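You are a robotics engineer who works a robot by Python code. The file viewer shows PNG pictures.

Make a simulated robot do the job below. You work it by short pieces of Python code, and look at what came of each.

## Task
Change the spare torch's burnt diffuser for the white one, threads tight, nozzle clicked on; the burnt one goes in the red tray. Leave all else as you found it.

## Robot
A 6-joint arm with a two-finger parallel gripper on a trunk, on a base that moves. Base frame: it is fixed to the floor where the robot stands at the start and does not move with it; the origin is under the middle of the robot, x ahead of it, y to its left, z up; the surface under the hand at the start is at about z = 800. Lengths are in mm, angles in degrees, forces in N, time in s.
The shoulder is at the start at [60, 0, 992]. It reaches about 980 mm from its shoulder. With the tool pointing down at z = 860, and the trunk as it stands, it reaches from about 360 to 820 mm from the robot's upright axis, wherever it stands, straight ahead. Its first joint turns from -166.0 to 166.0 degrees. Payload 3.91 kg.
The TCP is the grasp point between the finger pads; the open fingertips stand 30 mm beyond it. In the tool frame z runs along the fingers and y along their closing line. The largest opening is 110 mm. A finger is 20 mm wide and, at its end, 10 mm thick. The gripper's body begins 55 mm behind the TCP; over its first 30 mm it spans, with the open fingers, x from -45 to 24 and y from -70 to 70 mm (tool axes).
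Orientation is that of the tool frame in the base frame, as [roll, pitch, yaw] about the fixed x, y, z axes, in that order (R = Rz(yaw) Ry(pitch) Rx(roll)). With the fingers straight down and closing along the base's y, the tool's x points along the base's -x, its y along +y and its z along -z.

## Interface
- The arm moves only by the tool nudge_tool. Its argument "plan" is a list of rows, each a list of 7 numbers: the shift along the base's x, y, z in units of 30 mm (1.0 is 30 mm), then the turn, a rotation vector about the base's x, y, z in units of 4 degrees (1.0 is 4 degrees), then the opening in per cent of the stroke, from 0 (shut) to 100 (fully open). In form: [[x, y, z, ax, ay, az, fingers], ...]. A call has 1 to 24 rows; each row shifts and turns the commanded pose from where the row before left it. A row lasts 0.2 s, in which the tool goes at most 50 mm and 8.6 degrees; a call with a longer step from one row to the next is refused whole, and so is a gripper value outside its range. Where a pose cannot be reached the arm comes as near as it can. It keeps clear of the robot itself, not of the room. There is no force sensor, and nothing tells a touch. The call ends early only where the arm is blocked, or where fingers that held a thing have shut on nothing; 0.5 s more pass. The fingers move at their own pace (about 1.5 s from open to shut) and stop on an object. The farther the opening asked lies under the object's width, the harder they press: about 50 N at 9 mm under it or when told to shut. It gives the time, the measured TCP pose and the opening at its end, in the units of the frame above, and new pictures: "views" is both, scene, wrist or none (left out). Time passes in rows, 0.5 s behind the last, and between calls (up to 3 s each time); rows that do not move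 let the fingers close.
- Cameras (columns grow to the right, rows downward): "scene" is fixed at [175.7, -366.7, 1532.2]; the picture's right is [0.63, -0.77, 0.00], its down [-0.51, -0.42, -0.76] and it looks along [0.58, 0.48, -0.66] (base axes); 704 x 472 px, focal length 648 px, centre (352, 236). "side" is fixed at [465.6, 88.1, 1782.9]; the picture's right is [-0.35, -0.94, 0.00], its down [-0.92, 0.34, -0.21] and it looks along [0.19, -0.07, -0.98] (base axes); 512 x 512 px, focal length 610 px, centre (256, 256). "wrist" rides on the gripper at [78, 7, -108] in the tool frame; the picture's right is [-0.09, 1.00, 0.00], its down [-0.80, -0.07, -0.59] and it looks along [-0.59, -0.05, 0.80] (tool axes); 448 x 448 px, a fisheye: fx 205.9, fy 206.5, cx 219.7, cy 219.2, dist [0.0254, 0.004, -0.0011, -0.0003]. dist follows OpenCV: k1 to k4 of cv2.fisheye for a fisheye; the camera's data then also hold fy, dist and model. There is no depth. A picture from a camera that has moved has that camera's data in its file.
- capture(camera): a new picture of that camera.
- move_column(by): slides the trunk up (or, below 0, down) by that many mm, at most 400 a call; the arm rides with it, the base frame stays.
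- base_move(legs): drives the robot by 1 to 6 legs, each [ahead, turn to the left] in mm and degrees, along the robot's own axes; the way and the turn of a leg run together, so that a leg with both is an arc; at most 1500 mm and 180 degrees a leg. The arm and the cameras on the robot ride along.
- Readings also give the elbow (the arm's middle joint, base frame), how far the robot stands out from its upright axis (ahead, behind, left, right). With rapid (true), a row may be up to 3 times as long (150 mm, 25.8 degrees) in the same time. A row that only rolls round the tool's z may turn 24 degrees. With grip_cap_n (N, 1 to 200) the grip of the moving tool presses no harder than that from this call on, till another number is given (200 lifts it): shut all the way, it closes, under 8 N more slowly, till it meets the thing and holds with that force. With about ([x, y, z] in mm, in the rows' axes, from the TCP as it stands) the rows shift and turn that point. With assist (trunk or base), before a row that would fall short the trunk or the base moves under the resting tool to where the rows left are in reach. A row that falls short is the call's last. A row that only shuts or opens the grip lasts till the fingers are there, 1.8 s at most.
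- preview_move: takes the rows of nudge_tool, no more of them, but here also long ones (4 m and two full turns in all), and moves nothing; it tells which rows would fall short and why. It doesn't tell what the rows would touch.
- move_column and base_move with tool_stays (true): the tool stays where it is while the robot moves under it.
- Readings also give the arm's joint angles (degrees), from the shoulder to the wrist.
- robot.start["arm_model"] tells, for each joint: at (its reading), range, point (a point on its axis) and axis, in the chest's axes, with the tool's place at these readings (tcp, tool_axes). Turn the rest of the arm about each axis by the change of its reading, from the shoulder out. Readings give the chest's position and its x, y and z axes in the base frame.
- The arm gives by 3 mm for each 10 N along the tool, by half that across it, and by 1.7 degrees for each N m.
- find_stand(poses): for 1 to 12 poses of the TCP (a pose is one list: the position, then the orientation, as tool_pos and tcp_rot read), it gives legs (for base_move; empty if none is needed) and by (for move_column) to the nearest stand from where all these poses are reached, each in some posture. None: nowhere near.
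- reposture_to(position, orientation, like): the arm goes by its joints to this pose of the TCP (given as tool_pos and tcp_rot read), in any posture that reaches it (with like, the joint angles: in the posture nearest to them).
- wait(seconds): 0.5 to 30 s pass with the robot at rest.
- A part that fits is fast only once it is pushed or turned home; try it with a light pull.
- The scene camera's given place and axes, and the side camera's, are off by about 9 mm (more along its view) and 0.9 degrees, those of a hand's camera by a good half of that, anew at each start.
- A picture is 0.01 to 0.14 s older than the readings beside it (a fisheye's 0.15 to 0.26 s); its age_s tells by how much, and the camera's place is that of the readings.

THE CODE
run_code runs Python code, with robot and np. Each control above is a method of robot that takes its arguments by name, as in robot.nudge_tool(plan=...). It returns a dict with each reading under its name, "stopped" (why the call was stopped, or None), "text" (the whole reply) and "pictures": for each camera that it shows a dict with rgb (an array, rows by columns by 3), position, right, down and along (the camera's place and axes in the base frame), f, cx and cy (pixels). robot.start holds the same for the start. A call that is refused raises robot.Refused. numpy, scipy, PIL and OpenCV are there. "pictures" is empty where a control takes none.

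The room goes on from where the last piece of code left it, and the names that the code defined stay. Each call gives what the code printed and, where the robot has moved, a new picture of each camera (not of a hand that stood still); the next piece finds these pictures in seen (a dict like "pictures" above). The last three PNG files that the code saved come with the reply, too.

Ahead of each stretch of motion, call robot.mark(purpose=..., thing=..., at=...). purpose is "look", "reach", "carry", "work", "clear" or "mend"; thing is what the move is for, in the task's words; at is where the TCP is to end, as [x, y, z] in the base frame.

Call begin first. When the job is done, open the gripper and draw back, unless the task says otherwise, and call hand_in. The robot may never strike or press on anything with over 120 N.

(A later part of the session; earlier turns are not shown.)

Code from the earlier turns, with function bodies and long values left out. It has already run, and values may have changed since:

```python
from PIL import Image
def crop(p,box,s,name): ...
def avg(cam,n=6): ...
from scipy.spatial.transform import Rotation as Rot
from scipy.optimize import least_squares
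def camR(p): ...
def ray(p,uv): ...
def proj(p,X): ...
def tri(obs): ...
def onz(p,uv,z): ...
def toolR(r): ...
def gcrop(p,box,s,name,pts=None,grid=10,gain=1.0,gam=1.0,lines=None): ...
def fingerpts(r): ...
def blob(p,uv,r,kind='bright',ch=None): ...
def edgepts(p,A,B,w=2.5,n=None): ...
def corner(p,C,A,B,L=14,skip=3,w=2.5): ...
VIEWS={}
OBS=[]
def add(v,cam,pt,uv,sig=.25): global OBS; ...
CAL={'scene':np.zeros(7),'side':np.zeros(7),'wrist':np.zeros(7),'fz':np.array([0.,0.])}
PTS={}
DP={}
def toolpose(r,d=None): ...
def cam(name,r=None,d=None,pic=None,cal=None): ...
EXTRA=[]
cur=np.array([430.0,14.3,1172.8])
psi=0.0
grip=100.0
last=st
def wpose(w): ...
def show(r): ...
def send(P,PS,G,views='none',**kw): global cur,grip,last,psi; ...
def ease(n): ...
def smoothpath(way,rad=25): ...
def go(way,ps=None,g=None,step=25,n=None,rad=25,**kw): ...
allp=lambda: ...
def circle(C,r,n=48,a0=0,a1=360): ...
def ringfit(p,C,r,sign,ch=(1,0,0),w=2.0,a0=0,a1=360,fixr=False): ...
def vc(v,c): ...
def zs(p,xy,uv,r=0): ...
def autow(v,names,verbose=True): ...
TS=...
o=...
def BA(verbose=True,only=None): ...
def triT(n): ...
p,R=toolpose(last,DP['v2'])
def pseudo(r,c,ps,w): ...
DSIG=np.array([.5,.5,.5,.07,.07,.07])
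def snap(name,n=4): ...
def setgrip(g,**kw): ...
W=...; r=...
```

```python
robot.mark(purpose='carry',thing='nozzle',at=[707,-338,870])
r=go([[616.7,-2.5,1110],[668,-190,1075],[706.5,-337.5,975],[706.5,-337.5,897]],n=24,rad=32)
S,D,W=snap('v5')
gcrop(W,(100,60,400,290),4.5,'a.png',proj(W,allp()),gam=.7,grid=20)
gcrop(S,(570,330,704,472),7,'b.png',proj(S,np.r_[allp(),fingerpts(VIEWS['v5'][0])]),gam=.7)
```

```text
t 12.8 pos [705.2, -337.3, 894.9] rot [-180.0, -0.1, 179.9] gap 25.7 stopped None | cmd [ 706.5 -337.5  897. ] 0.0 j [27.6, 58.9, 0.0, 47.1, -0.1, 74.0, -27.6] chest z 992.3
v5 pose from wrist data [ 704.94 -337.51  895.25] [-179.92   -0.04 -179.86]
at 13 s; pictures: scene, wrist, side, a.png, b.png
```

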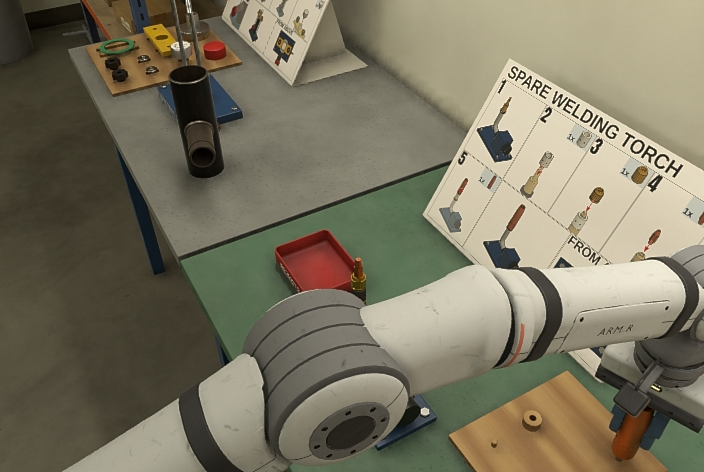

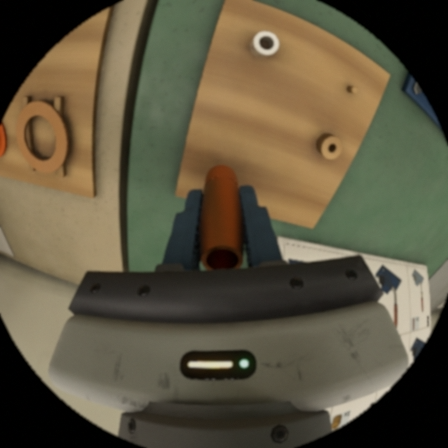

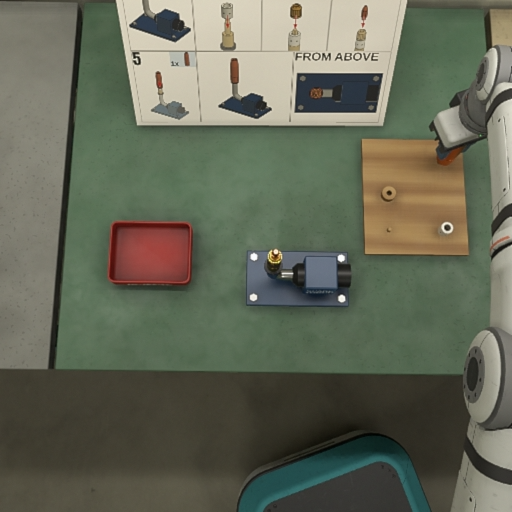

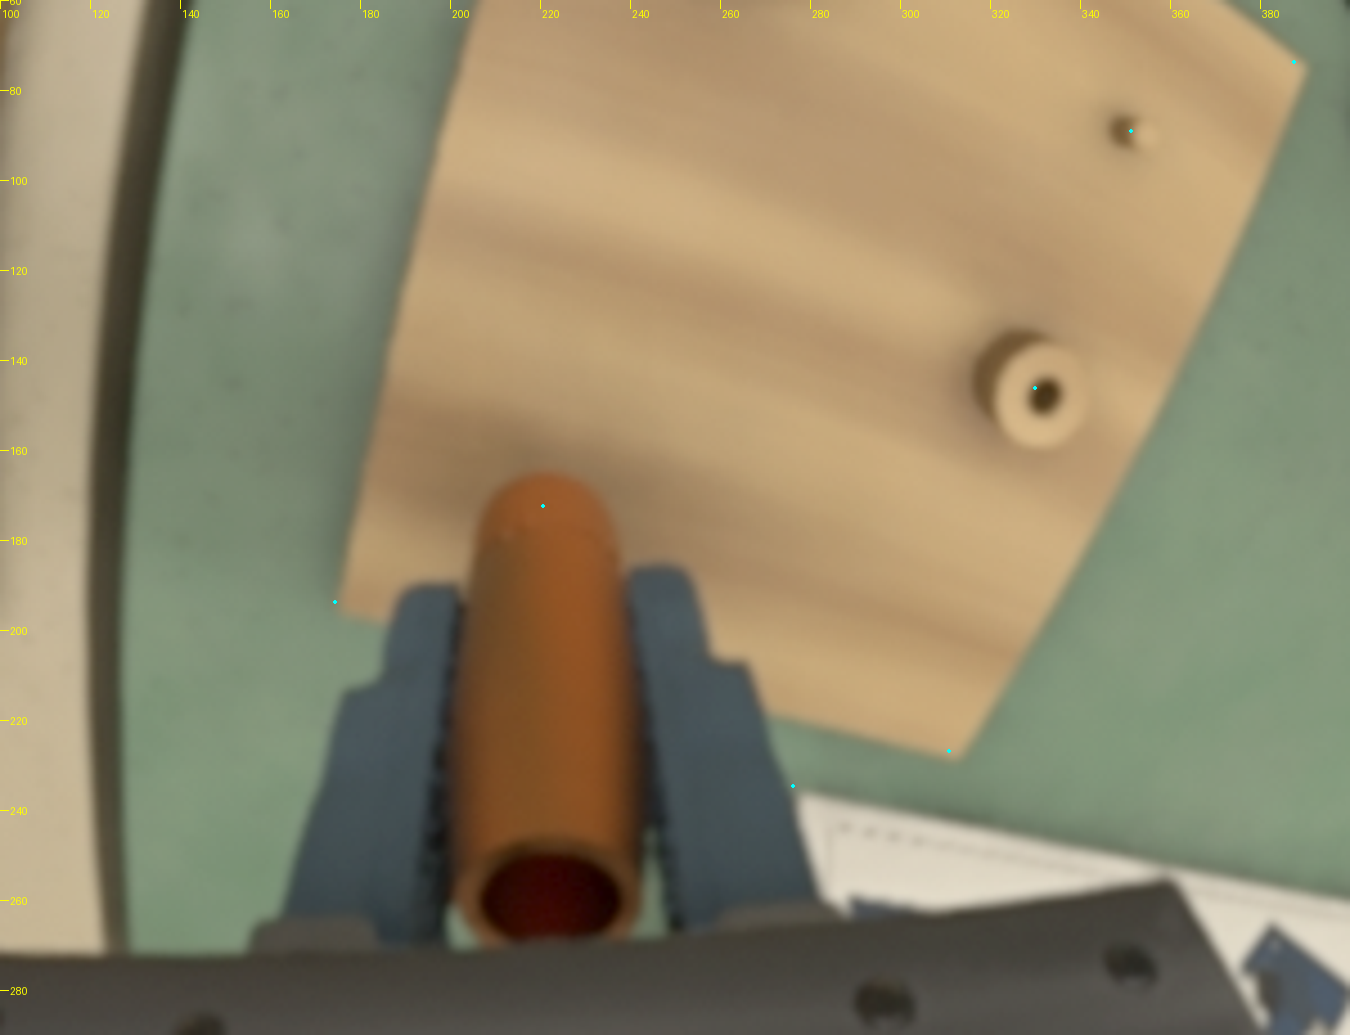

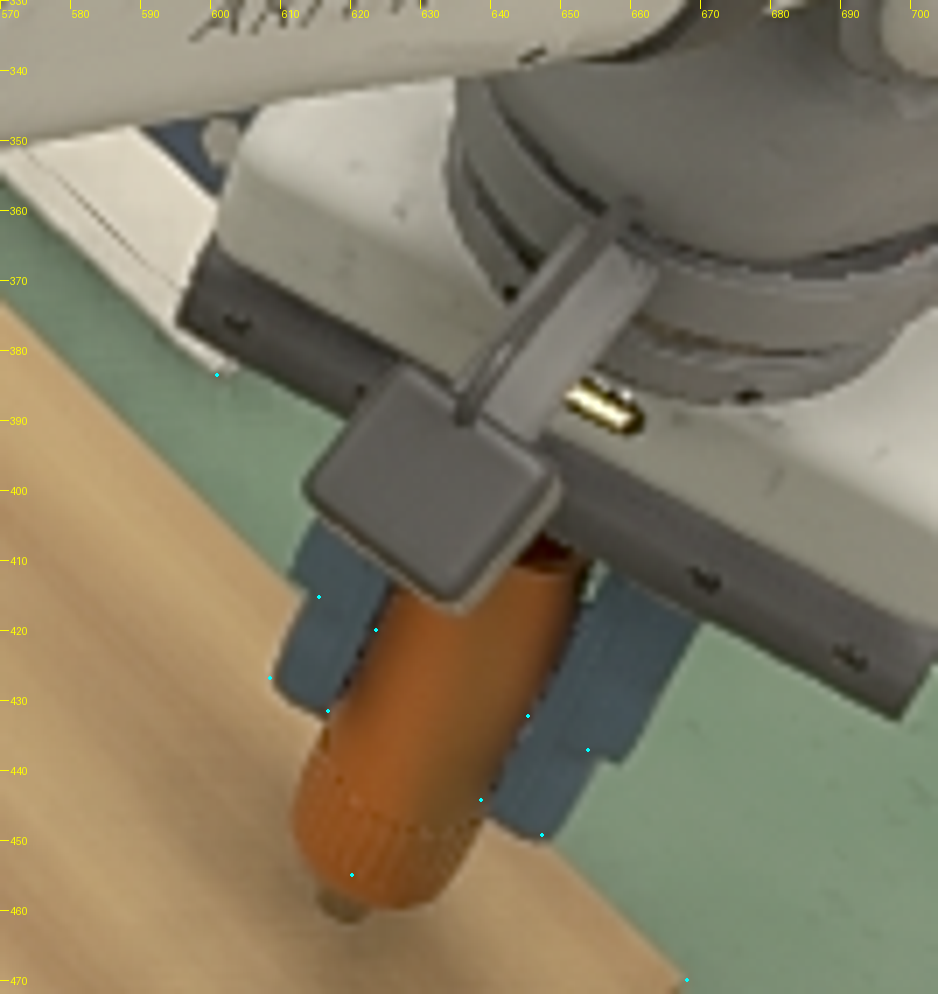

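```python
def autos(v,ids,verbose=True):
    S=vc(v,'scene'); p,R=toolpose(VIEWS[v][0],DP.get(v))
    for i in ids:
        uv=proj(S,p+R@PTS['Ts%d'%i]); q=blob(S,uv,3.2,'dark'); add(v,'scene','Ts%d'%i,q,.2)
        if verbose: print(v,i,q,q-uv)
autow('v4',['b1','b4','sock','wd','c0','c1','c2','c3']); autos('v4',[1,2,3,4])
autow('v3',['b1','b4','sock','wd','c0','c1','c2','c3'],False); autos('v3',[1,2,3,4])
W=vc('v3','wrist'); o=ringfit(W,onz(W,(222.4,259.8),1007.4),7.5,1,w=2,a0=50,a1=310); print(o); add('v3','wrist','noz',o[0],.25)
for v in('v4','v5'):
    W=vc(v,'wrist'); o=ringfit(W,onz(W,(222.4,259.8),VIEWS[v][0]['tool_pos'][2]+30.7),7.5,1,w=2,a0=50,a1=310); print(v,o)
autow('v5',['sock','wd','c0','c1']); autos('v5',[2,3,4])
W=vc('v5','wrist'); add('v5','wrist','c2',corner(W,(175,196),(204,60),(312,229),10,3,3),.5)
o=ringfit(W,onz(W,(265.5,43),827),5.6,1,ch=(0,0,1)); o2=ringfit(W,onz(W,(265.5,43),827),10,-1,ch=(0,0,1)); print(o,o2); add('v5','wrist','wd',(o[0]+o2[0])/2,.15)
DSIG=np.array([.7,.7,.7,.07,.07,.07])
BA()
S=vc('v5','scene'); D=vc('v5','side')
gcrop(S,(335,245,385,315),14,'a.png',gam=.7)
gcrop(D,(255,235,300,285),14,'b.png',gam=.7)
gcrop(W,(235,15,385,170),6,'c.png',gam=1)
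```

```text
v4 b1 [246.59 125.82] [ 0.56 -0.12]
v4 b4 [148.56 102.68] [-0.11  0.02]
v4 sock [ 96.13 197.98] [-0.08  0.16]
v4 wd [ 51.37 161.88] [-0.3   0.26]
v4 c0 [119.8  145.63] [-0.23 -0.09]
v4 c1 [120.31 238.57] [0.13 0.62]
v4 c2 [ 55.25 220.56] [-0.53  0.06]
v4 c3 [ 41.22 134.69] [-0.26  0.16]
v4 1 [327.81 219.62] [0.96 0.31]
v4 2 [362.72 238.19] [1.15 0.27]
v4 3 [377.37 246.07] [ 0.81 -0.01]
v4 4 [356.62 206.7 ] [ 1.05 -0.02]
v3 1 [329.31 239.28] [ 0.75 -0.07]
v3 2 [362.97 257.98] [ 0.61 -0.21]
v3 3 [377.42 266.01] [ 0.48 -0.42]
v3 4 [357.08 228.6 ] [ 0.51 -0.11]
(array([222.35, 260.77]), array([ 617.72,   -2.88, 1007.4 ]), np.float64(7.939610843237118), np.float64(0.13024431615036183))
v4 (array([222.29, 260.7 ]), array([ 616.25,   -2.17, 1038.18]), np.float64(7.884501626191764), np.float64(0.10269910616357132))
v5 (array([222.31, 260.38]), array([ 705.1 , -337.54,  926.93]), np.float64(8.025835787814643), np.float64(0.3416850971294188))
v5 sock [332.27 148.02] [2.28 1.89]
v5 wd [266.25  42.9 ] [2.3  0.29]
v5 c0 [390.6   74.98] [3.01 1.29]
v5 c1 [313.13 228.86] [2.16 1.97]
v5 2 [670.83 413.24] [-0.01  2.4 ]
v5 3 [691.72 424.39] [0.18 2.22]
v5 4 [676.83 386.58] [-1.15  1.29]
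(array([266.65,  42.87]), array([ 594.89, -293.89,  827.  ]), np.float64(5.319831605783388), np.float64(0.044031918099633985)) (array([266.42,  43.  ]), array([ 595.  , -294.07,  827.  ]), np.float64(9.73252390761774), np.float64(0.09013704921648014))
res ('v0', 'scene', 'noz') [-0.   0.3]
cost 38.690952188116555 200
scene [ 3.28 -8.41  6.43  0.13  0.97 -0.09  0.04] +- [1.86 1.55 2.15 0.11 0.14 0.08 0.25]
side [ 2.5  -2.52  5.94 -0.01 -0.28  0.49  0.03] +- [1.92 2.04 3.54 0.14 0.13 0.12 0.29]
wrist [-1.5  -3.86  7.1  -0.01 -0.05 -0.01 -0.17] +- [0.23 0.53 0.76 0.11 0.09 0.1  0.19]
fz [-0.13 -0.5 ] +- [0.7  0.12]
Ts1 [ 22.73  25.12 -62.5 ] +- [0.37 0.13 0.79]
Ts2 [ 22.7  -25.12 -62.52] +- [0.37 0.13 0.79]
Ts3 [ 22.74 -45.79 -62.53] +- [0.38 0.2  0.8 ]
Ts4 [  24.61  -18.76 -103.82] +- [0.51 0.31 0.86]
b1 [596.35  35.61 814.72] +- [0.6  0.51 1.07]
b2 [658.08  12.39 814.71] +- [0.72 0.57 1.07]
b3 [ 608.31 -119.38  814.73] +- [0.63 0.51 1.07]
b4 [546.57 -96.27 814.67] +- [0.55 0.48 1.06]
c0 [ 602.44 -159.72  808.97] +- [0.6  0.5  1.08]
c1 [ 789.59 -229.38  808.99] +- [0.87 0.63 1.1 ]
c2 [ 729.99 -388.4   808.98] +- [0.93 0.86 1.11]
c3 [ 543.53 -318.11  808.97] +- [0.76 0.83 1.1 ]
k0 [942.72 121.16 805.53] +- [1.72 1.19 1.77]
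k1 [ 800.62 -273.57  805.54] +- [1.27 0.9  1.77]
noz [ 616.96   -2.38 1008.47] +- [0.45 0.35 0.88]
pegA [ 706.87 -336.61  817.19] +- [1.08 0.73 1.61]
pegB [ 626.49 -210.91  816.74] +- [0.84 0.6  1.5 ]
sock [ 682.03 -231.9   822.74] +- [0.67 0.54 1.08]
wd [ 594.77 -295.12  829.37] +- [0.66 0.58 1.12]
v0 true [ 429.91   14.58 1172.35] [ 0.01 -0.08 -0.02] read [np.float64(430.14), np.float64(14.32), np.float64(1172.76)] wd [ 430.09   14.31 1172.8 ]
v1 true [ 619.07   -2.12 1062.3 ] [0.01 0.05 0.01] read [np.float64(618.92), np.float64(-2.3), np.float64(1062.01)] wd [ 618.88   -1.4  1061.66]
v2 true [617.51  -3.02 977.75] [-0.   -0.09  0.01] read [np.float64(617.48), np.float64(-2.49), np.float64(977.05)] wd [618.32  -1.15 976.03]
v3 true [617.81  -2.35 977.62] [-0.02  0.01  0.02] read [np.float64(617.35), np.float64(-2.71), np.float64(977.54)] wd [618.23  -1.67 976.32]
v4 true [ 616.98   -2.36 1007.59] [ 0.01  0.08 -0.  ] read [np.float64(616.83), np.float64(-2.07), np.float64(1007.48)] wd [ 616.64   -1.17 1007.4 ]
v5 true [ 705.2  -337.44  895.35] [-0.04  0.02  0.01] read [np.float64(705.93), np.float64(-337.46), np.float64(896.23)] wd [ 704.94 -337.51  895.25]
at 13 s; pictures: a.png, b.png, c.png
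```

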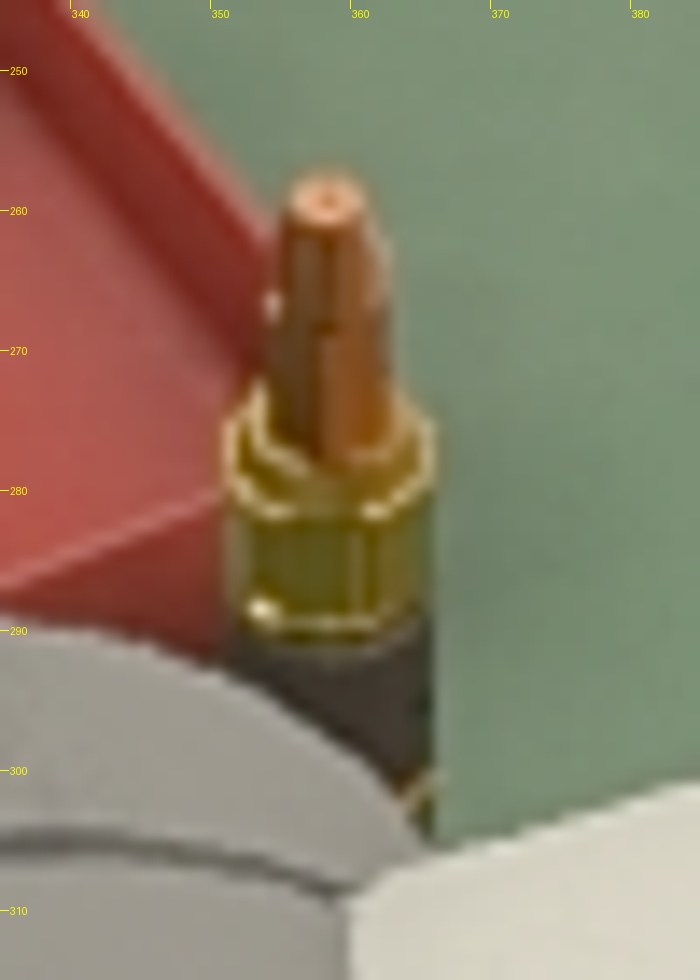

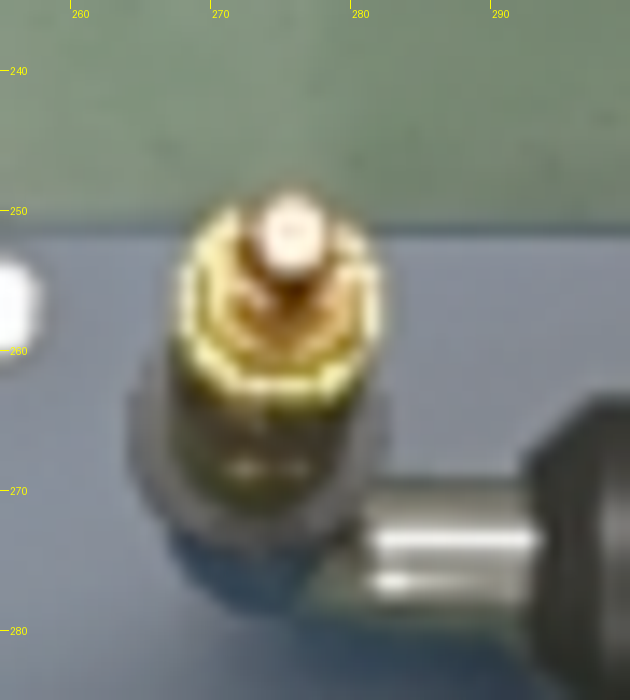

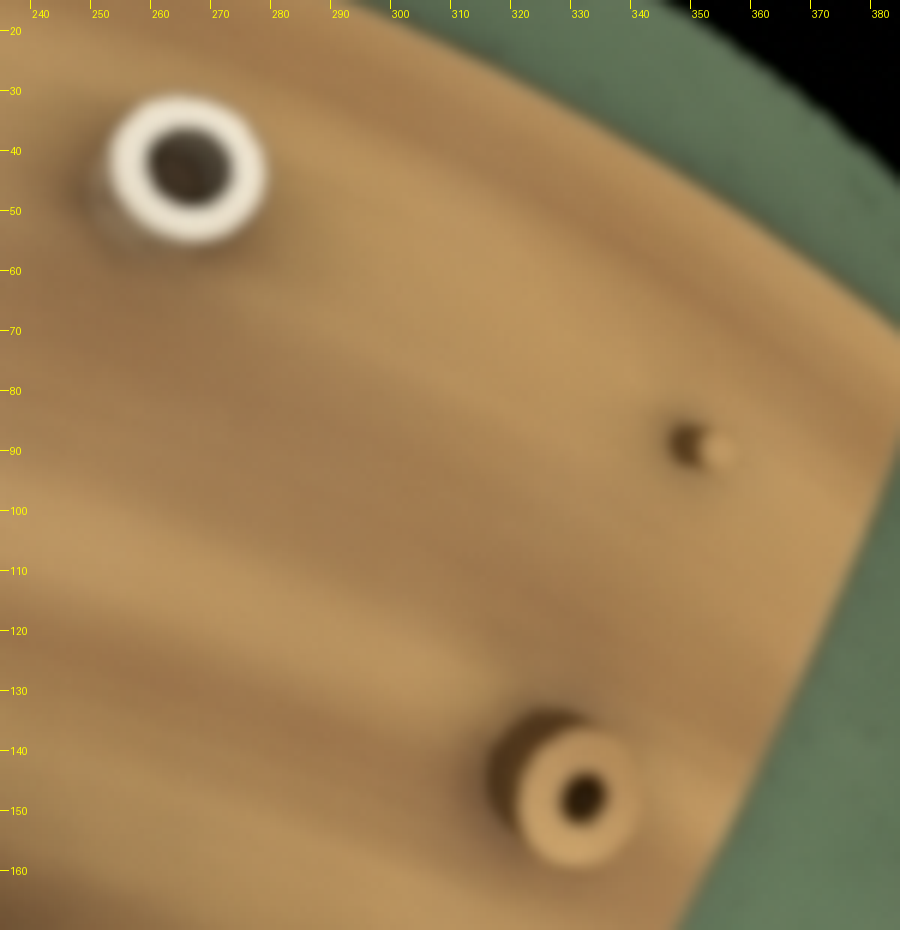

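```python
add('v5','wrist','pegB',(354.7,90.0),.4)
S=vc('v0','scene'); ax=PTS['noz'][:2].copy()
print('nozzle bottom',zs(S,ax,(358.8,320.1),13))
S=vc('v4','scene'); print('v4 bottom',zs(S,ax,(358.5,302.5),13)-30, 'collar top',zs(S,ax,(358.8,320),13))
ims=[]
for v,box in [('v4',(335,270,385,330)),('v5',(600,412,650,472))]:
    S=vc(v,'scene'); p,R=toolpose(VIEWS[v][0],DP[v]); c=p+R@[.85,0,63.5]
    ims.append(gcrop(S,box,14,None,proj(S,circle(c,13,25)),gam=.7))
def hcat(ims,name):
    o=Image.new('RGB',(sum(i.width for i in ims),max(i.height for i in ims))); x=0
    for i in ims: o.paste(i,(x,0)); x+=i.width
    o.save(name)
hcat(ims,'a.png')
S=vc('v5','scene')
for n,uv,r_ in [('tip top',(358.4,259.3),0),('hex top',(358.4,268.3),5),('holder top',(358.5,278.5),6.3),('holder shoulder',(358.5,282),9),('knurl bottom',(358.5,289.6),9),('holder bottom',(358.5,292),9)]: print(n,zs(S,ax,uv,r_))
print('brass top',zs(S,ax,(358.5,304.3),9))
```

```text
nozzle bottom 914.2999999998779
v4 bottom 916.7499999998483 collar top 914.4499999998777
tip top 1007.549999999793
hex top 997.5499999998021
holder top 981.7499999998165
holder shoulder 978.4999999998195
knurl bottom 965.3999999998314
holder bottom 961.1999999998352
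brass top 939.1999999998552
at 13 s; pictures: a.png
```

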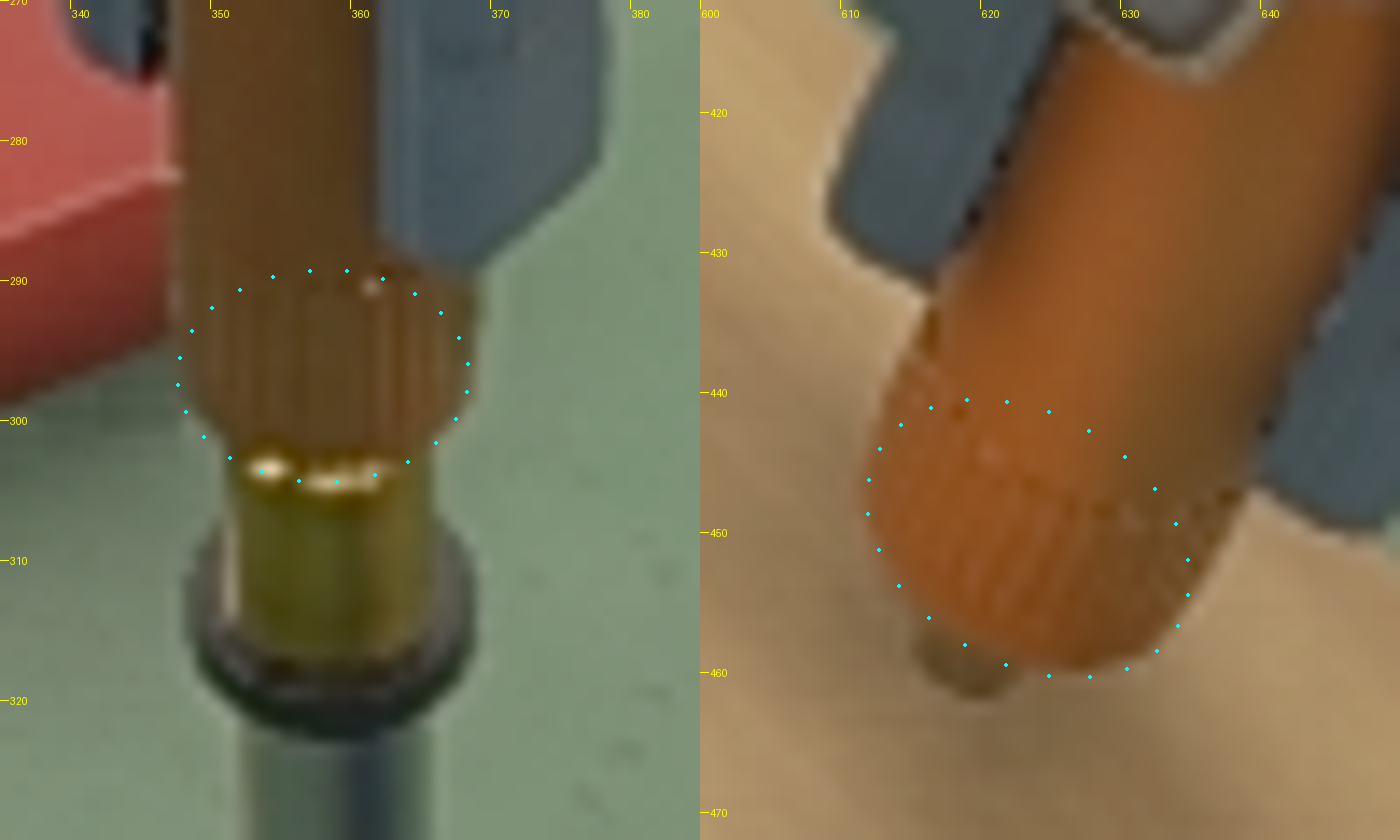

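```python
r=go([[709,-336.7,887],[709,-336.7,872.3]],n=6,rad=5)
S,D,W=snap('v6')
def locate(v,wn=(),sn=(),verbose=False):
    """tool pose of one view from the known points"""
    for it in range(2):
        if wn: autow(v,wn,verbose and it==0)
        if sn: autos(v,sn,verbose and it==0)
        ob=[o for o in OBS if o[0]==v and o[2] in PTS]; r=VIEWS[v][0]
        def f(d):
            p,R=toolpose(r,d); cs={c:cam(c,r,d) for c in('scene','side','wrist')}
            return np.concatenate([(proj(cs[c],p+R@PTS[n] if n[0]=='T' else PTS[n])-uv)/sg for _,c,n,uv,sg in ob]+[d/[2,2,2,.1,.1,.1]])
        s=least_squares(f,np.zeros(6),loss='soft_l1',f_scale=1.5); DP[v]=s.x
    p,R=toolpose(r,s.x); print(v,'true',p,'drot',s.x[3:],'true-cmd',p-r['cmd'],'max res',np.abs(s.fun).max().round(1)); return p
locate('v6',['sock','wd','c0','c1'],[2,3,4])
Wt=cam('wrist',pic=W); print(ringfit(Wt,[.85,0,-30.8],7.7,1,w=2,a0=-130,a1=130)); print(ringfit(cam('wrist',pic=VIEWS['v4'][1]['wrist']),[.85,0,-30.8],7.7,1,w=2,a0=-130,a1=130))
gcrop(S,(595,412,655,472),14,'a.png',proj(S,circle([*PTS['pegA'][:2],809],13,25)),gam=.7)
```

```text
t 14.4 pos [708.4, -336.3, 871.9] rot [-180.0, -0.1, 179.9] gap 25.7 stopped None | cmd [ 709.  -336.7  872.3] 0.0 j [27.4, 60.7, 0.0, 47.3, -0.1, 72.1, -27.4] chest z 992.3
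v6 pose from wrist data [ 710.04 -337.22  871.47] [-179.97   -0.03  179.91]
v6 true [ 708.38 -336.26  872.62] drot [-0.02 -0.02 -0.03] true-cmd [-0.62  0.44  0.32] max res 2.4
(array([222.31, 260.49]), array([  0.92,  -0.03, -30.8 ]), np.float64(7.877479999495078), np.float64(0.163393170564076))
(array([222.29, 260.7 ]), array([  0.77,  -0.06, -30.8 ]), np.float64(7.85020352813911), np.float64(0.10061586710688965))
at 14 s; pictures: scene, wrist, side, a.png
```

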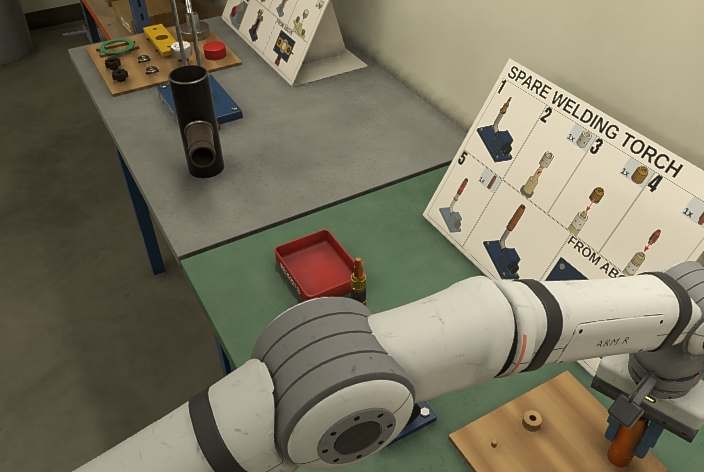

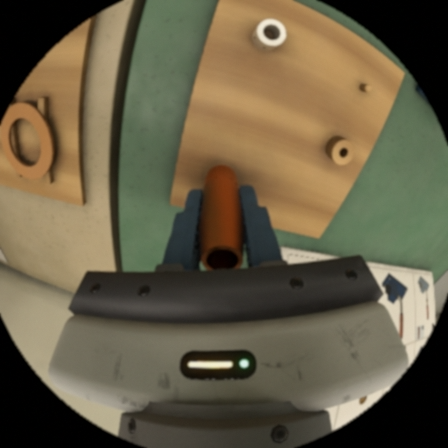

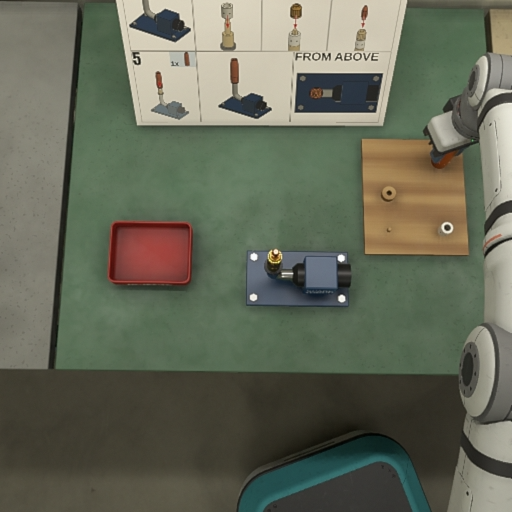

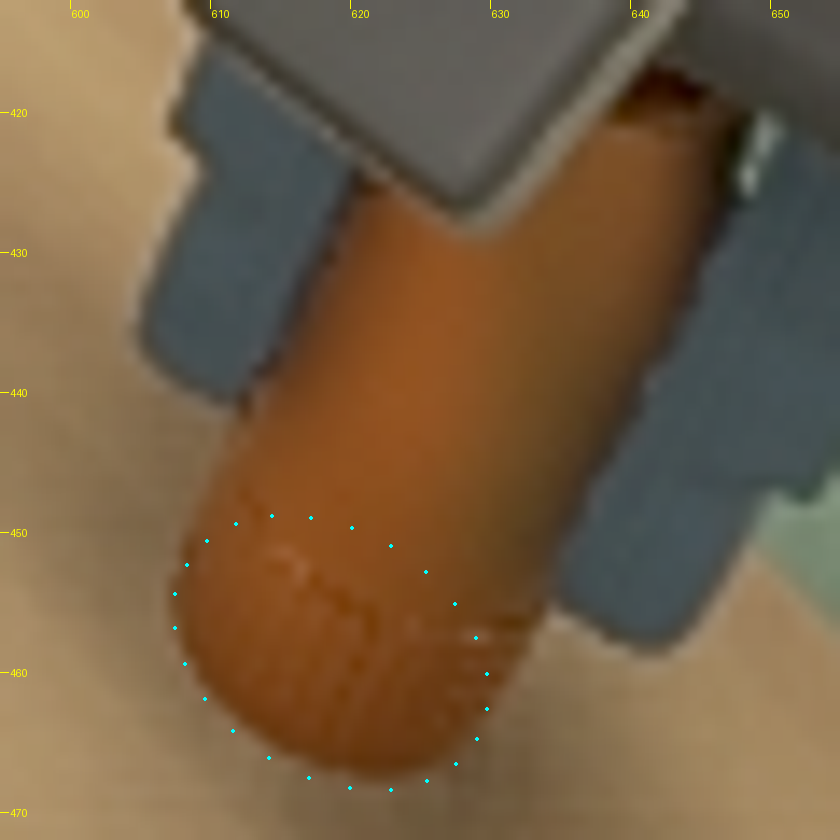

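```python
c=cur+[0,0,-1.2]
r=send([c,c],[0,0],[0,0])
robot.mark(purpose='clear',thing='nozzle',at=[708.5,-336.5,950])
r=setgrip(33)
S,D,W=snap('v7')
locate('v7',['sock','wd','c0','c1'],[2,3,4])
Wt=cam('wrist',pic=W); print(ringfit(Wt,[.85,0,-30.8],7.7,1,w=2,a0=-130,a1=130))
gcrop(W,(160,120,290,290),5,'a.png',gam=.7,grid=20)
```

```text
t 14.8 pos [708.5, -336.3, 871.4] rot [-180.0, -0.2, -180.0] gap 25.7 stopped None | cmd [ 709.  -336.7  871.1] 0.0 j [27.4, 60.8, 0.0, 47.2, -0.1, 72.2, -27.4] chest z 992.3
t 15.6 pos [709.7, -336.8, 869.4] rot [-180.0, -0.2, -180.0] gap 36.7 stopped None | cmd [ 709.  -336.7  871.1] 0.0 j [27.4, 60.9, 0.0, 47.0, -0.1, 72.2, -27.4] chest z 992.3
v7 pose from wrist data [ 709.62 -336.46  869.55] [179.99  -0.03 179.83]
v7 true [ 709.02 -336.48  871.2 ] drot [-0.03  0.03 -0.03] true-cmd [0.02 0.22 0.1 ] max res 3.1
(array([222.46, 260.92]), array([  0.6 ,   0.01, -30.8 ]), np.float64(7.917385154350249), np.float64(0.3576271432160547))
at 16 s; pictures: scene, wrist, side, a.png
```

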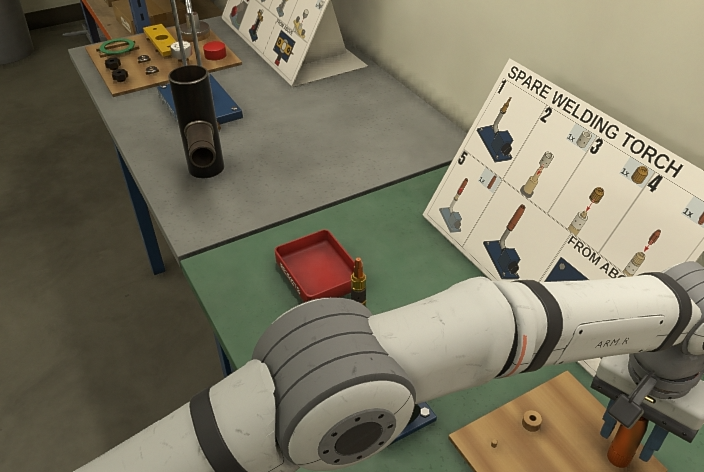

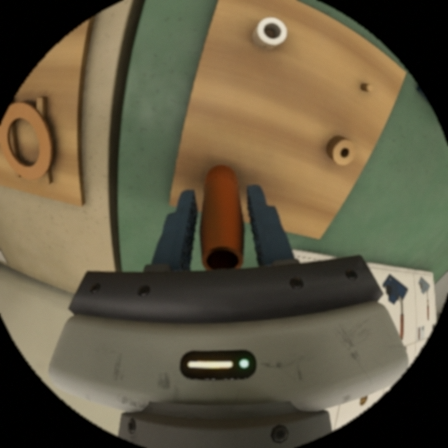

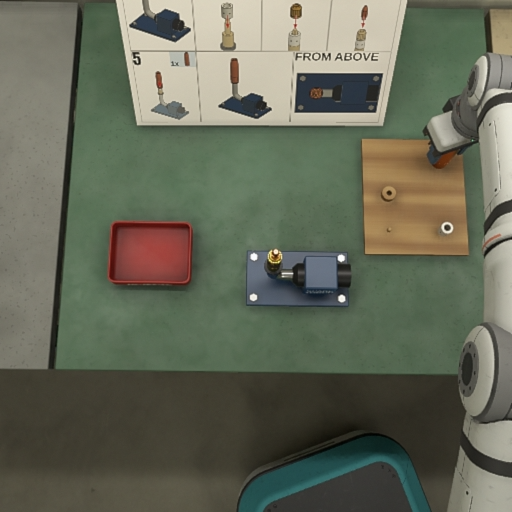

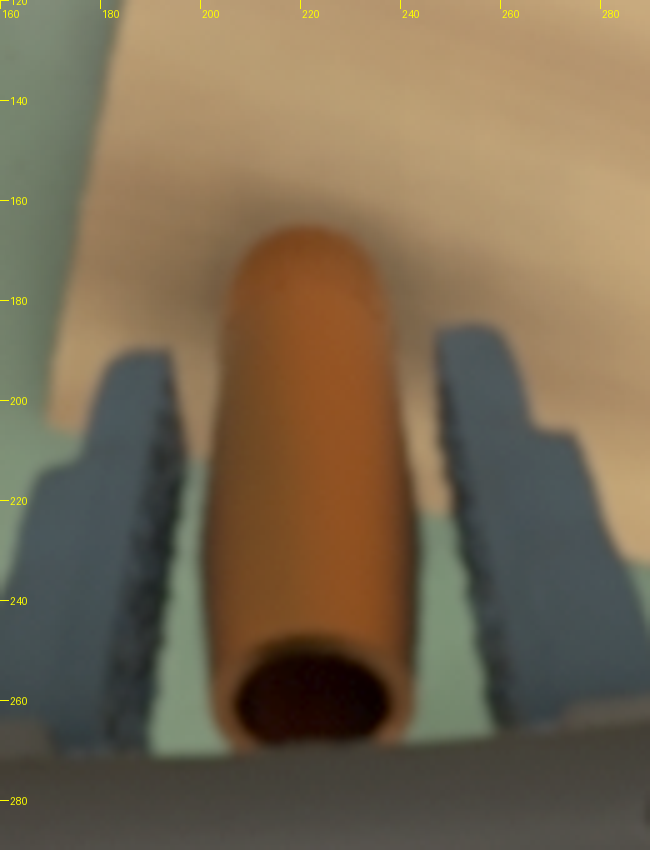

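```python
NOZ_PARK=cur.copy()
def ease(n):
    t=np.arange(1,n+1)/n; return .5*t+.5*(3*t**2-2*t**3)
r=go([709,-336.7,952],n=5)
robot.mark(purpose='reach',thing='tip holder',at=[617,-2.4,994])
r=go([[700,-300,1030],[640,-85,1085],[616.9,-2.4,1075],[616.9,-2.4,1000]],ps=-162,g=30,n=24,rad=40)
S,D,W=snap('v8')
gcrop(W,(100,60,360,290),5,'a.png',proj(W,allp()),gam=.7,grid=20)
gcrop(S,(320,220,400,340),9,'b.png',proj(S,np.r_[allp(),fingerpts(VIEWS['v8'][0])]),gam=.7)
```

```text
t 17.1 pos [709.6, -336.2, 953.1] rot [-179.9, -0.1, -180.0] gap 36.7 stopped None | cmd [ 709.  -336.7  952. ] 0.0 j [27.4, 58.0, 0.0, 40.0, -0.1, 82.1, -27.4] chest z 992.3
t 22.3 pos [617.4, -2.4, 1000.5] rot [180.0, 0.1, 17.8] gap 33.4 stopped None | cmd [ 616.9   -2.4 1000. ] -162.0 j [0.2, 25.8, 0.0, 90.5, 0.0, 63.8, 162.0] chest z 992.3
v8 pose from wrist data [615.67  -1.59 999.07] [-179.97    0.19   17.76]
at 22 s; pictures: scene, wrist, side, a.png, b.png
```

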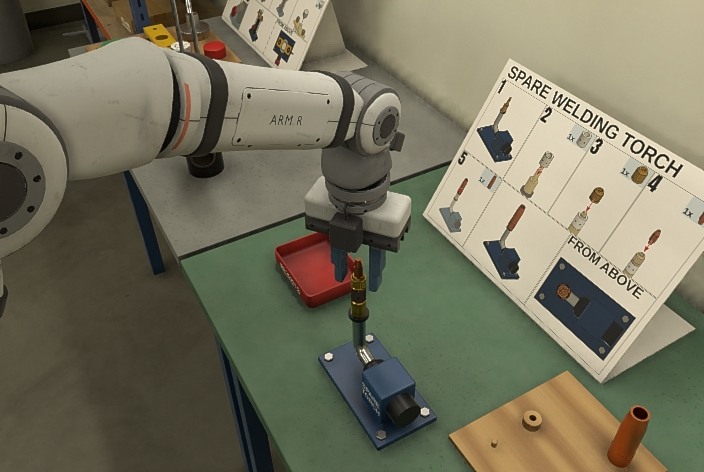

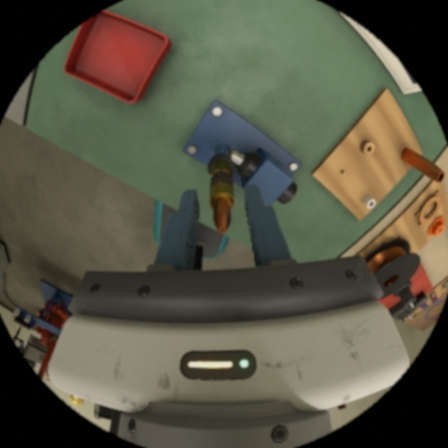

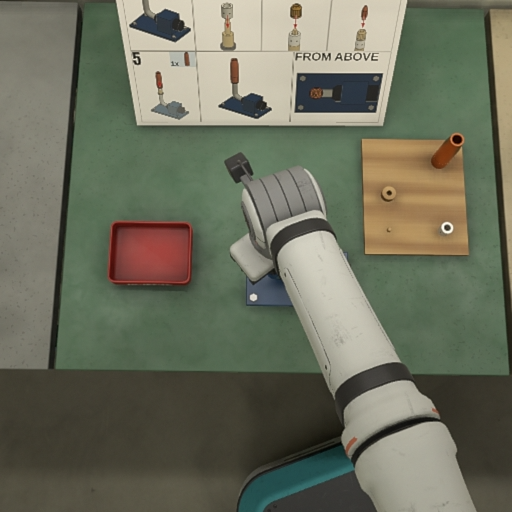

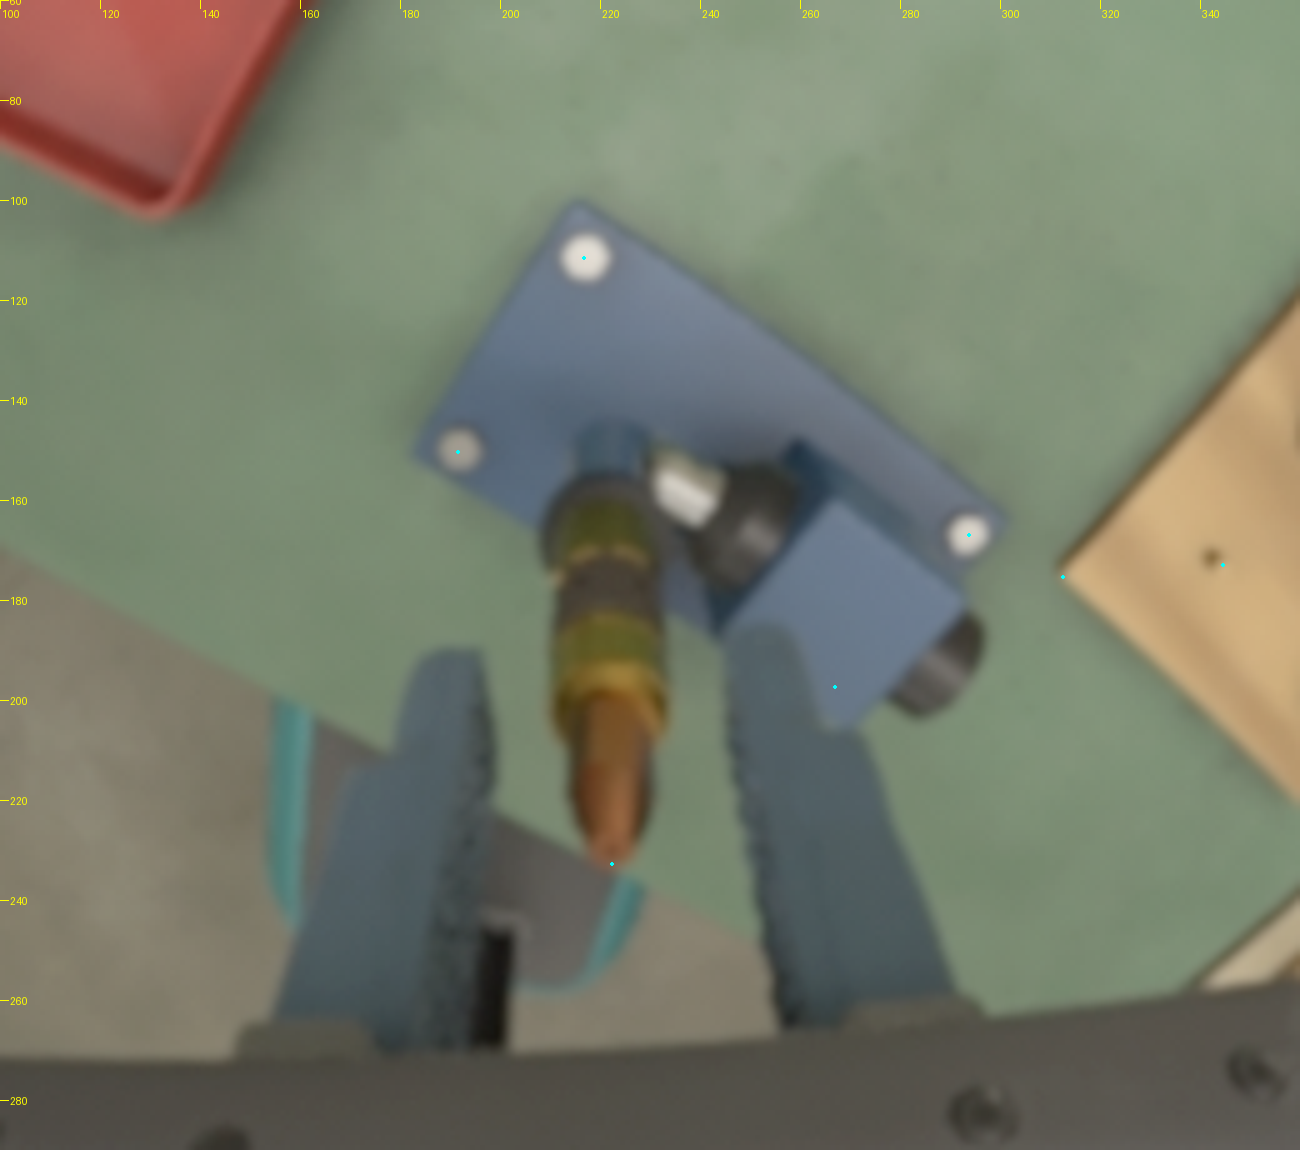

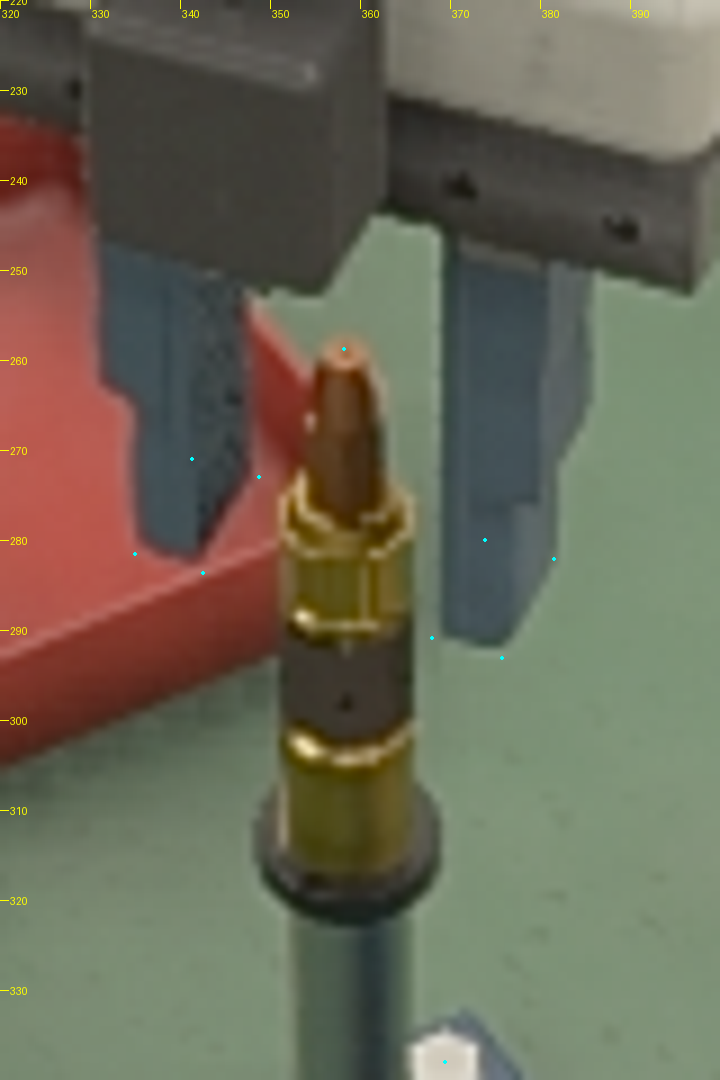

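```python
autow('v8',['b1','b2','b3','sock','wd','c0','c1','c3'])
S=vc('v8','scene')
add('v8','scene','Tb1',blob(S,(371.2,240.6),3.2,'dark'),.2); add('v8','scene','Tb0',blob(S,(389.2,245.3),3.2,'dark'),.2)
PTS['Tb1']=PTS['Ts1']*[-1,1,1]; PTS['Tb0']=PTS['Ts3']*[-1,-1,1]
EXTRA.append(lambda c,P,d:[(P['Tb1']-P['Ts1']*[-1,1,1])/.1,(P['Tb0']-P['Ts3']*[-1,-1,1])/.1])
add('v8','scene','F--',(342,282.3),.5); add('v8','scene','F+-',(347.8,271.8),.6); add('v8','scene','F-+',(369,290.3),.5)
for c,uv in [('scene',(640.5,413.5)),('side',(457,140))]:
    p=vc('v8',c); o=ringfit(p,onz(p,uv,902.5),7.6,1,w=1.6); print(o); add('v8',c,'np',o[0],.15)
add('v7','wrist','np',(222.46,260.92),.3)
BA(only=['noz','np','wd','pegB','sock','c0','b1','v2','v3','v4','v5','v6','v7','v8','Ts1'])
ax=PTS['noz'][:2].copy()
p,R=toolpose(VIEWS['v8'][0],DP['v8']); print(R.T@(PTS['noz']-p), PTS['noz']-p)
S=vc('v8','scene'); W=vc('v8','wrist')
for n,uv,r_ in [('tip top',(358.4,259.3),0),('holder top',(358.5,278.5),6.3),('holder shoulder',(358.5,282),9),('knurl bottom',(358.5,289.6),9),('holder bottom',(358.5,291.6),9),('diff bottom',(358.5,302.5),9),('brass bottom',(358.5,317.8),9)]: print(n,zs(S,ax,uv,r_))
cs=np.concatenate([circle([*ax,z],r_,13) for z,r_ in [(1007.4,3),(978.5,9.2),(962,9.2),(942,9.2),(914.4,13.5)]])
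hcat([gcrop(S,(335,250,385,330),12,None,proj(S,cs),gam=.7),gcrop(W,(190,145,255,240),10,None,proj(W,cs),gam=.7)],'a.png')
```

```text
v8 b1 [191.93 150.08] [ 0.35 -0.42]
v8 b2 [217.2  111.48] [ 0.38 -0.15]
v8 b3 [293.79 166.98] [-0.07 -0.06]
v8 sock [369.34 149.09] [-0.15  0.43]
v8 wd [371.24 203.97] [-0.36  0.4 ]
v8 c0 [312.19 175.08] [-0.46 -0.3 ]
v8 c1 [387.18  87.72] [0.13 0.57]
v8 c3 [360.31 221.28] [-0.25  0.53]
(array([640.26, 413.4 ]), array([ 708.25, -336.21,  902.5 ]), np.float64(7.862182377387529), np.float64(0.09011957380801398))
(array([457.19, 139.56]), array([ 707.91, -336.24,  902.5 ]), np.float64(7.328232359254491), np.float64(0.05392496189417032))
res ('v7', 'wrist', 'c0') [-0.43  0.79]
cost 60.591455549104566 259
scene [ 2.92 -8.37  5.88  0.14  0.94 -0.08  0.07] +- [1.42 1.35 1.94 0.09 0.1  0.06 0.24]
side [ 2.55 -2.27  5.41 -0.03 -0.28  0.51  0.04] +- [1.66 1.61 3.19 0.1  0.1  0.09 0.29]
wrist [-1.49 -3.92  6.92  0.01 -0.05  0.02 -0.14] +- [0.18 0.48 0.73 0.08 0.06 0.07 0.14]
fz [-0.13 -0.53] +- [0.7  0.11]
Ts1 [ 22.86  25.1  -62.58] +- [0.32 0.12 0.77]
b1 [596.48  35.57 814.13] +- [0.4  0.37 0.9 ]
c0 [ 602.35 -159.82  808.77] +- [0.36 0.34 0.89]
noz [ 616.96   -2.41 1008.29] +- [0.4  0.31 0.85]
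np [ 708.17 -336.55  902.29] +- [0.59 0.4  0.95]
pegB [ 626.32 -211.02  817.08] +- [0.46 0.44 1.08]
sock [ 682.27 -232.18  822.39] +- [0.38 0.35 0.9 ]
wd [ 595.06 -295.37  829.  ] +- [0.4  0.38 0.92]
v2 true [617.54  -3.07 977.54] [ 0.   -0.09 -0.  ] read [np.float64(617.48), np.float64(-2.49), np.float64(977.05)] wd [618.32  -1.15 976.03]
v3 true [617.83  -2.4  977.41] [-0.02  0.01  0.01] read [np.float64(617.35), np.float64(-2.71), np.float64(977.54)] wd [618.23  -1.67 976.32]
v4 true [ 616.99   -2.42 1007.41] [ 0.02  0.08 -0.01] read [np.float64(616.83), np.float64(-2.07), np.float64(1007.48)] wd [ 616.64   -1.17 1007.4 ]
v5 true [ 705.51 -337.64  894.94] [-0.04  0.01  0.01] read [np.float64(705.93), np.float64(-337.46), np.float64(896.23)] wd [ 704.94 -337.51  895.25]
v6 true [ 708.71 -336.47  872.19] [ 0.   -0.01 -0.02] read [np.float64(709.09), np.float64(-336.72), np.float64(872.05)] wd [ 710.04 -337.22  871.47]
v7 true [ 709.38 -336.69  870.8 ] [-0.02  0.01 -0.02] read [np.float64(709.26), np.float64(-336.67), np.float64(870.45)] wd [ 709.62 -336.46  869.55]
v8 true [ 616.83   -2.09 1000.43] [ 0.02 -0.01  0.12] read [np.float64(616.75), np.float64(-2.24), np.float64(999.91)] wd [615.67  -1.59 999.07]
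[ 0.01  0.34 -7.86] [ 0.13 -0.32  7.86]
tip top 1007.2999999997933
holder top 981.4999999998167
holder shoulder 978.2499999998197
knurl bottom 965.0999999998317
holder bottom 961.5999999998348
diff bottom 942.1999999998525
brass bottom 913.8499999998783
at 22 s; pictures: a.png
```

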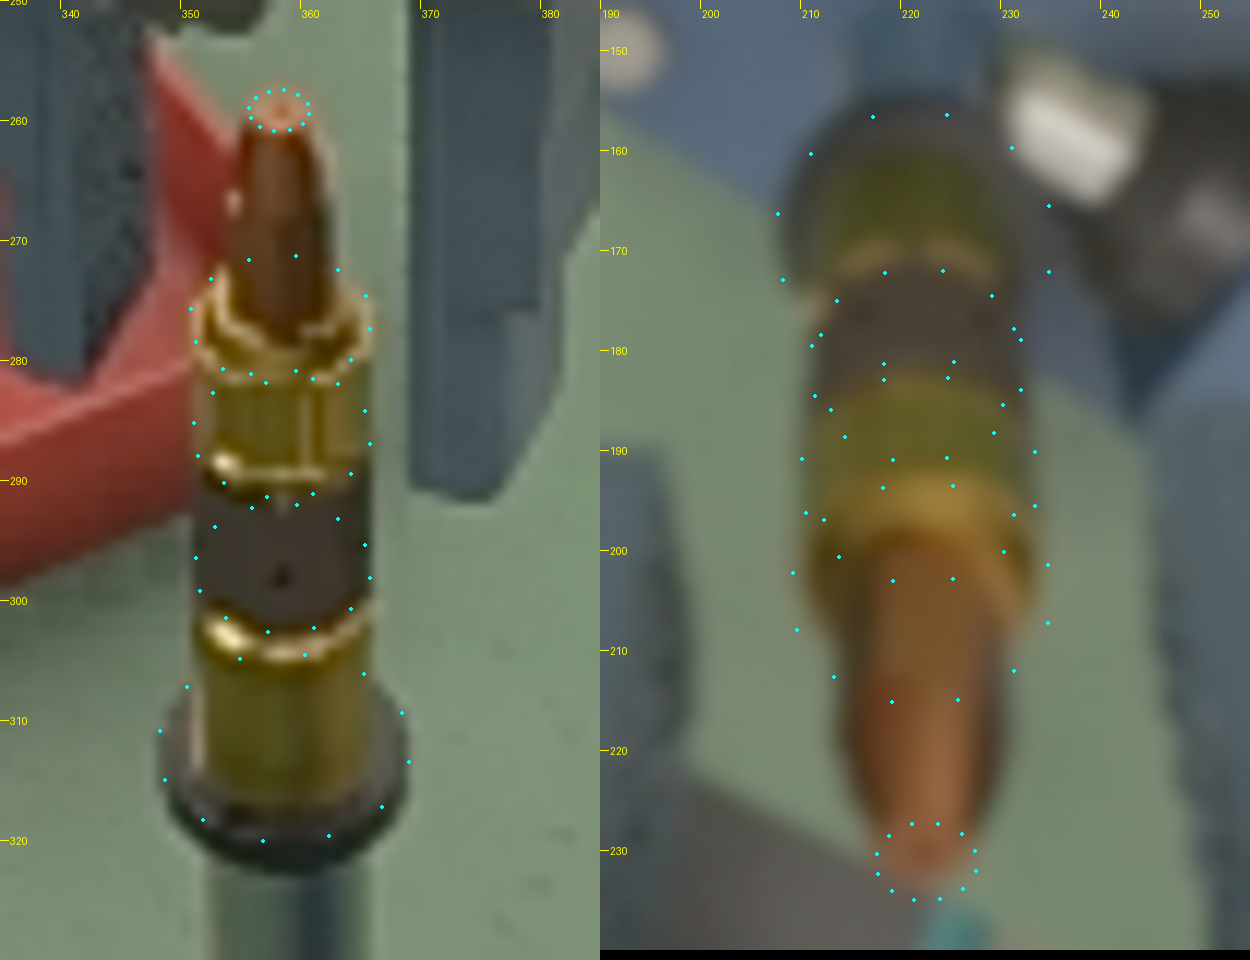

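```python
def roll(to,dz0=0,dz1=0,vmax=19,**kw):
    tot=to-psi; s=np.sign(tot); A=abs(tot)
    if A<=60:
        n=max(2,int(np.ceil(A/6.5))); st_=np.diff(np.r_[0,ease(n)])*A; dz=np.full(n,(dz0+dz1)/n)
    else:
        mid=A-2*(4+8+13); m=int(np.ceil(mid/vmax)); st_=np.r_[4,8,13,[mid/m]*m,13,8,4]; dz=np.zeros(len(st_)); dz[:2]=dz0/2; dz[-2:]=dz1/2
    P=cur+np.outer(np.cumsum(dz),[0,0,1]); return send(P,psi+s*np.cumsum(st_),[grip]*len(st_),**kw)
def look2(v,name,z=None):
    S=vc(v,'scene'); W=vc(v,'wrist')
    hcat([gcrop(S,(330,240,390,325),10,None,gam=.7),gcrop(W,(180,150,265,256),8,None,gam=.7)],name)
r=go([617.0,-2.6,994.3],n=3)
r=setgrip(0)
S,D,W=snap('v9'); look2('v9','a.png')
if 15<r['finger_gap']<20:
    robot.mark(purpose='work',thing='tip holder',at=[617,-2.6,996])
    r=roll(165,.5,1.0)
    S,D,W=snap('v10'); look2('v10','b.png')
```

```text
t 23.2 pos [616.5, -2.7, 994.9] rot [180.0, 0.1, 17.9] gap 33.4 stopped None | cmd [617.   -2.6 994.3] -162.0 j [0.2, 26.2, 0.0, 91.0, 0.0, 63.0, 161.9] chest z 992.3
t 24.0 pos [617.0, -3.6, 992.6] rot [180.0, 0.1, 17.9] gap 17.3 stopped None | cmd [617.   -2.6 994.3] -162.0 j [0.2, 26.2, 0.0, 90.9, 0.0, 63.0, 161.9] chest z 992.3
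v9 pose from wrist data [615.9   -0.13 993.51] [-179.95    0.22   17.73]
t 28.6 pos [617.1, -2.2, 994.9] rot [-180.0, 0.1, -14.9] gap 17.3 stopped None | cmd [617.   -2.6 995.8] 165.0 j [0.2, 26.1, 0.0, 90.9, 0.1, 63.1, -165.4] chest z 992.3
v10 pose from wrist data [616.46  -2.16 994.25] [-179.95    0.25  -14.91]
at 29 s; pictures: scene, wrist, side, a.png, b.png
```

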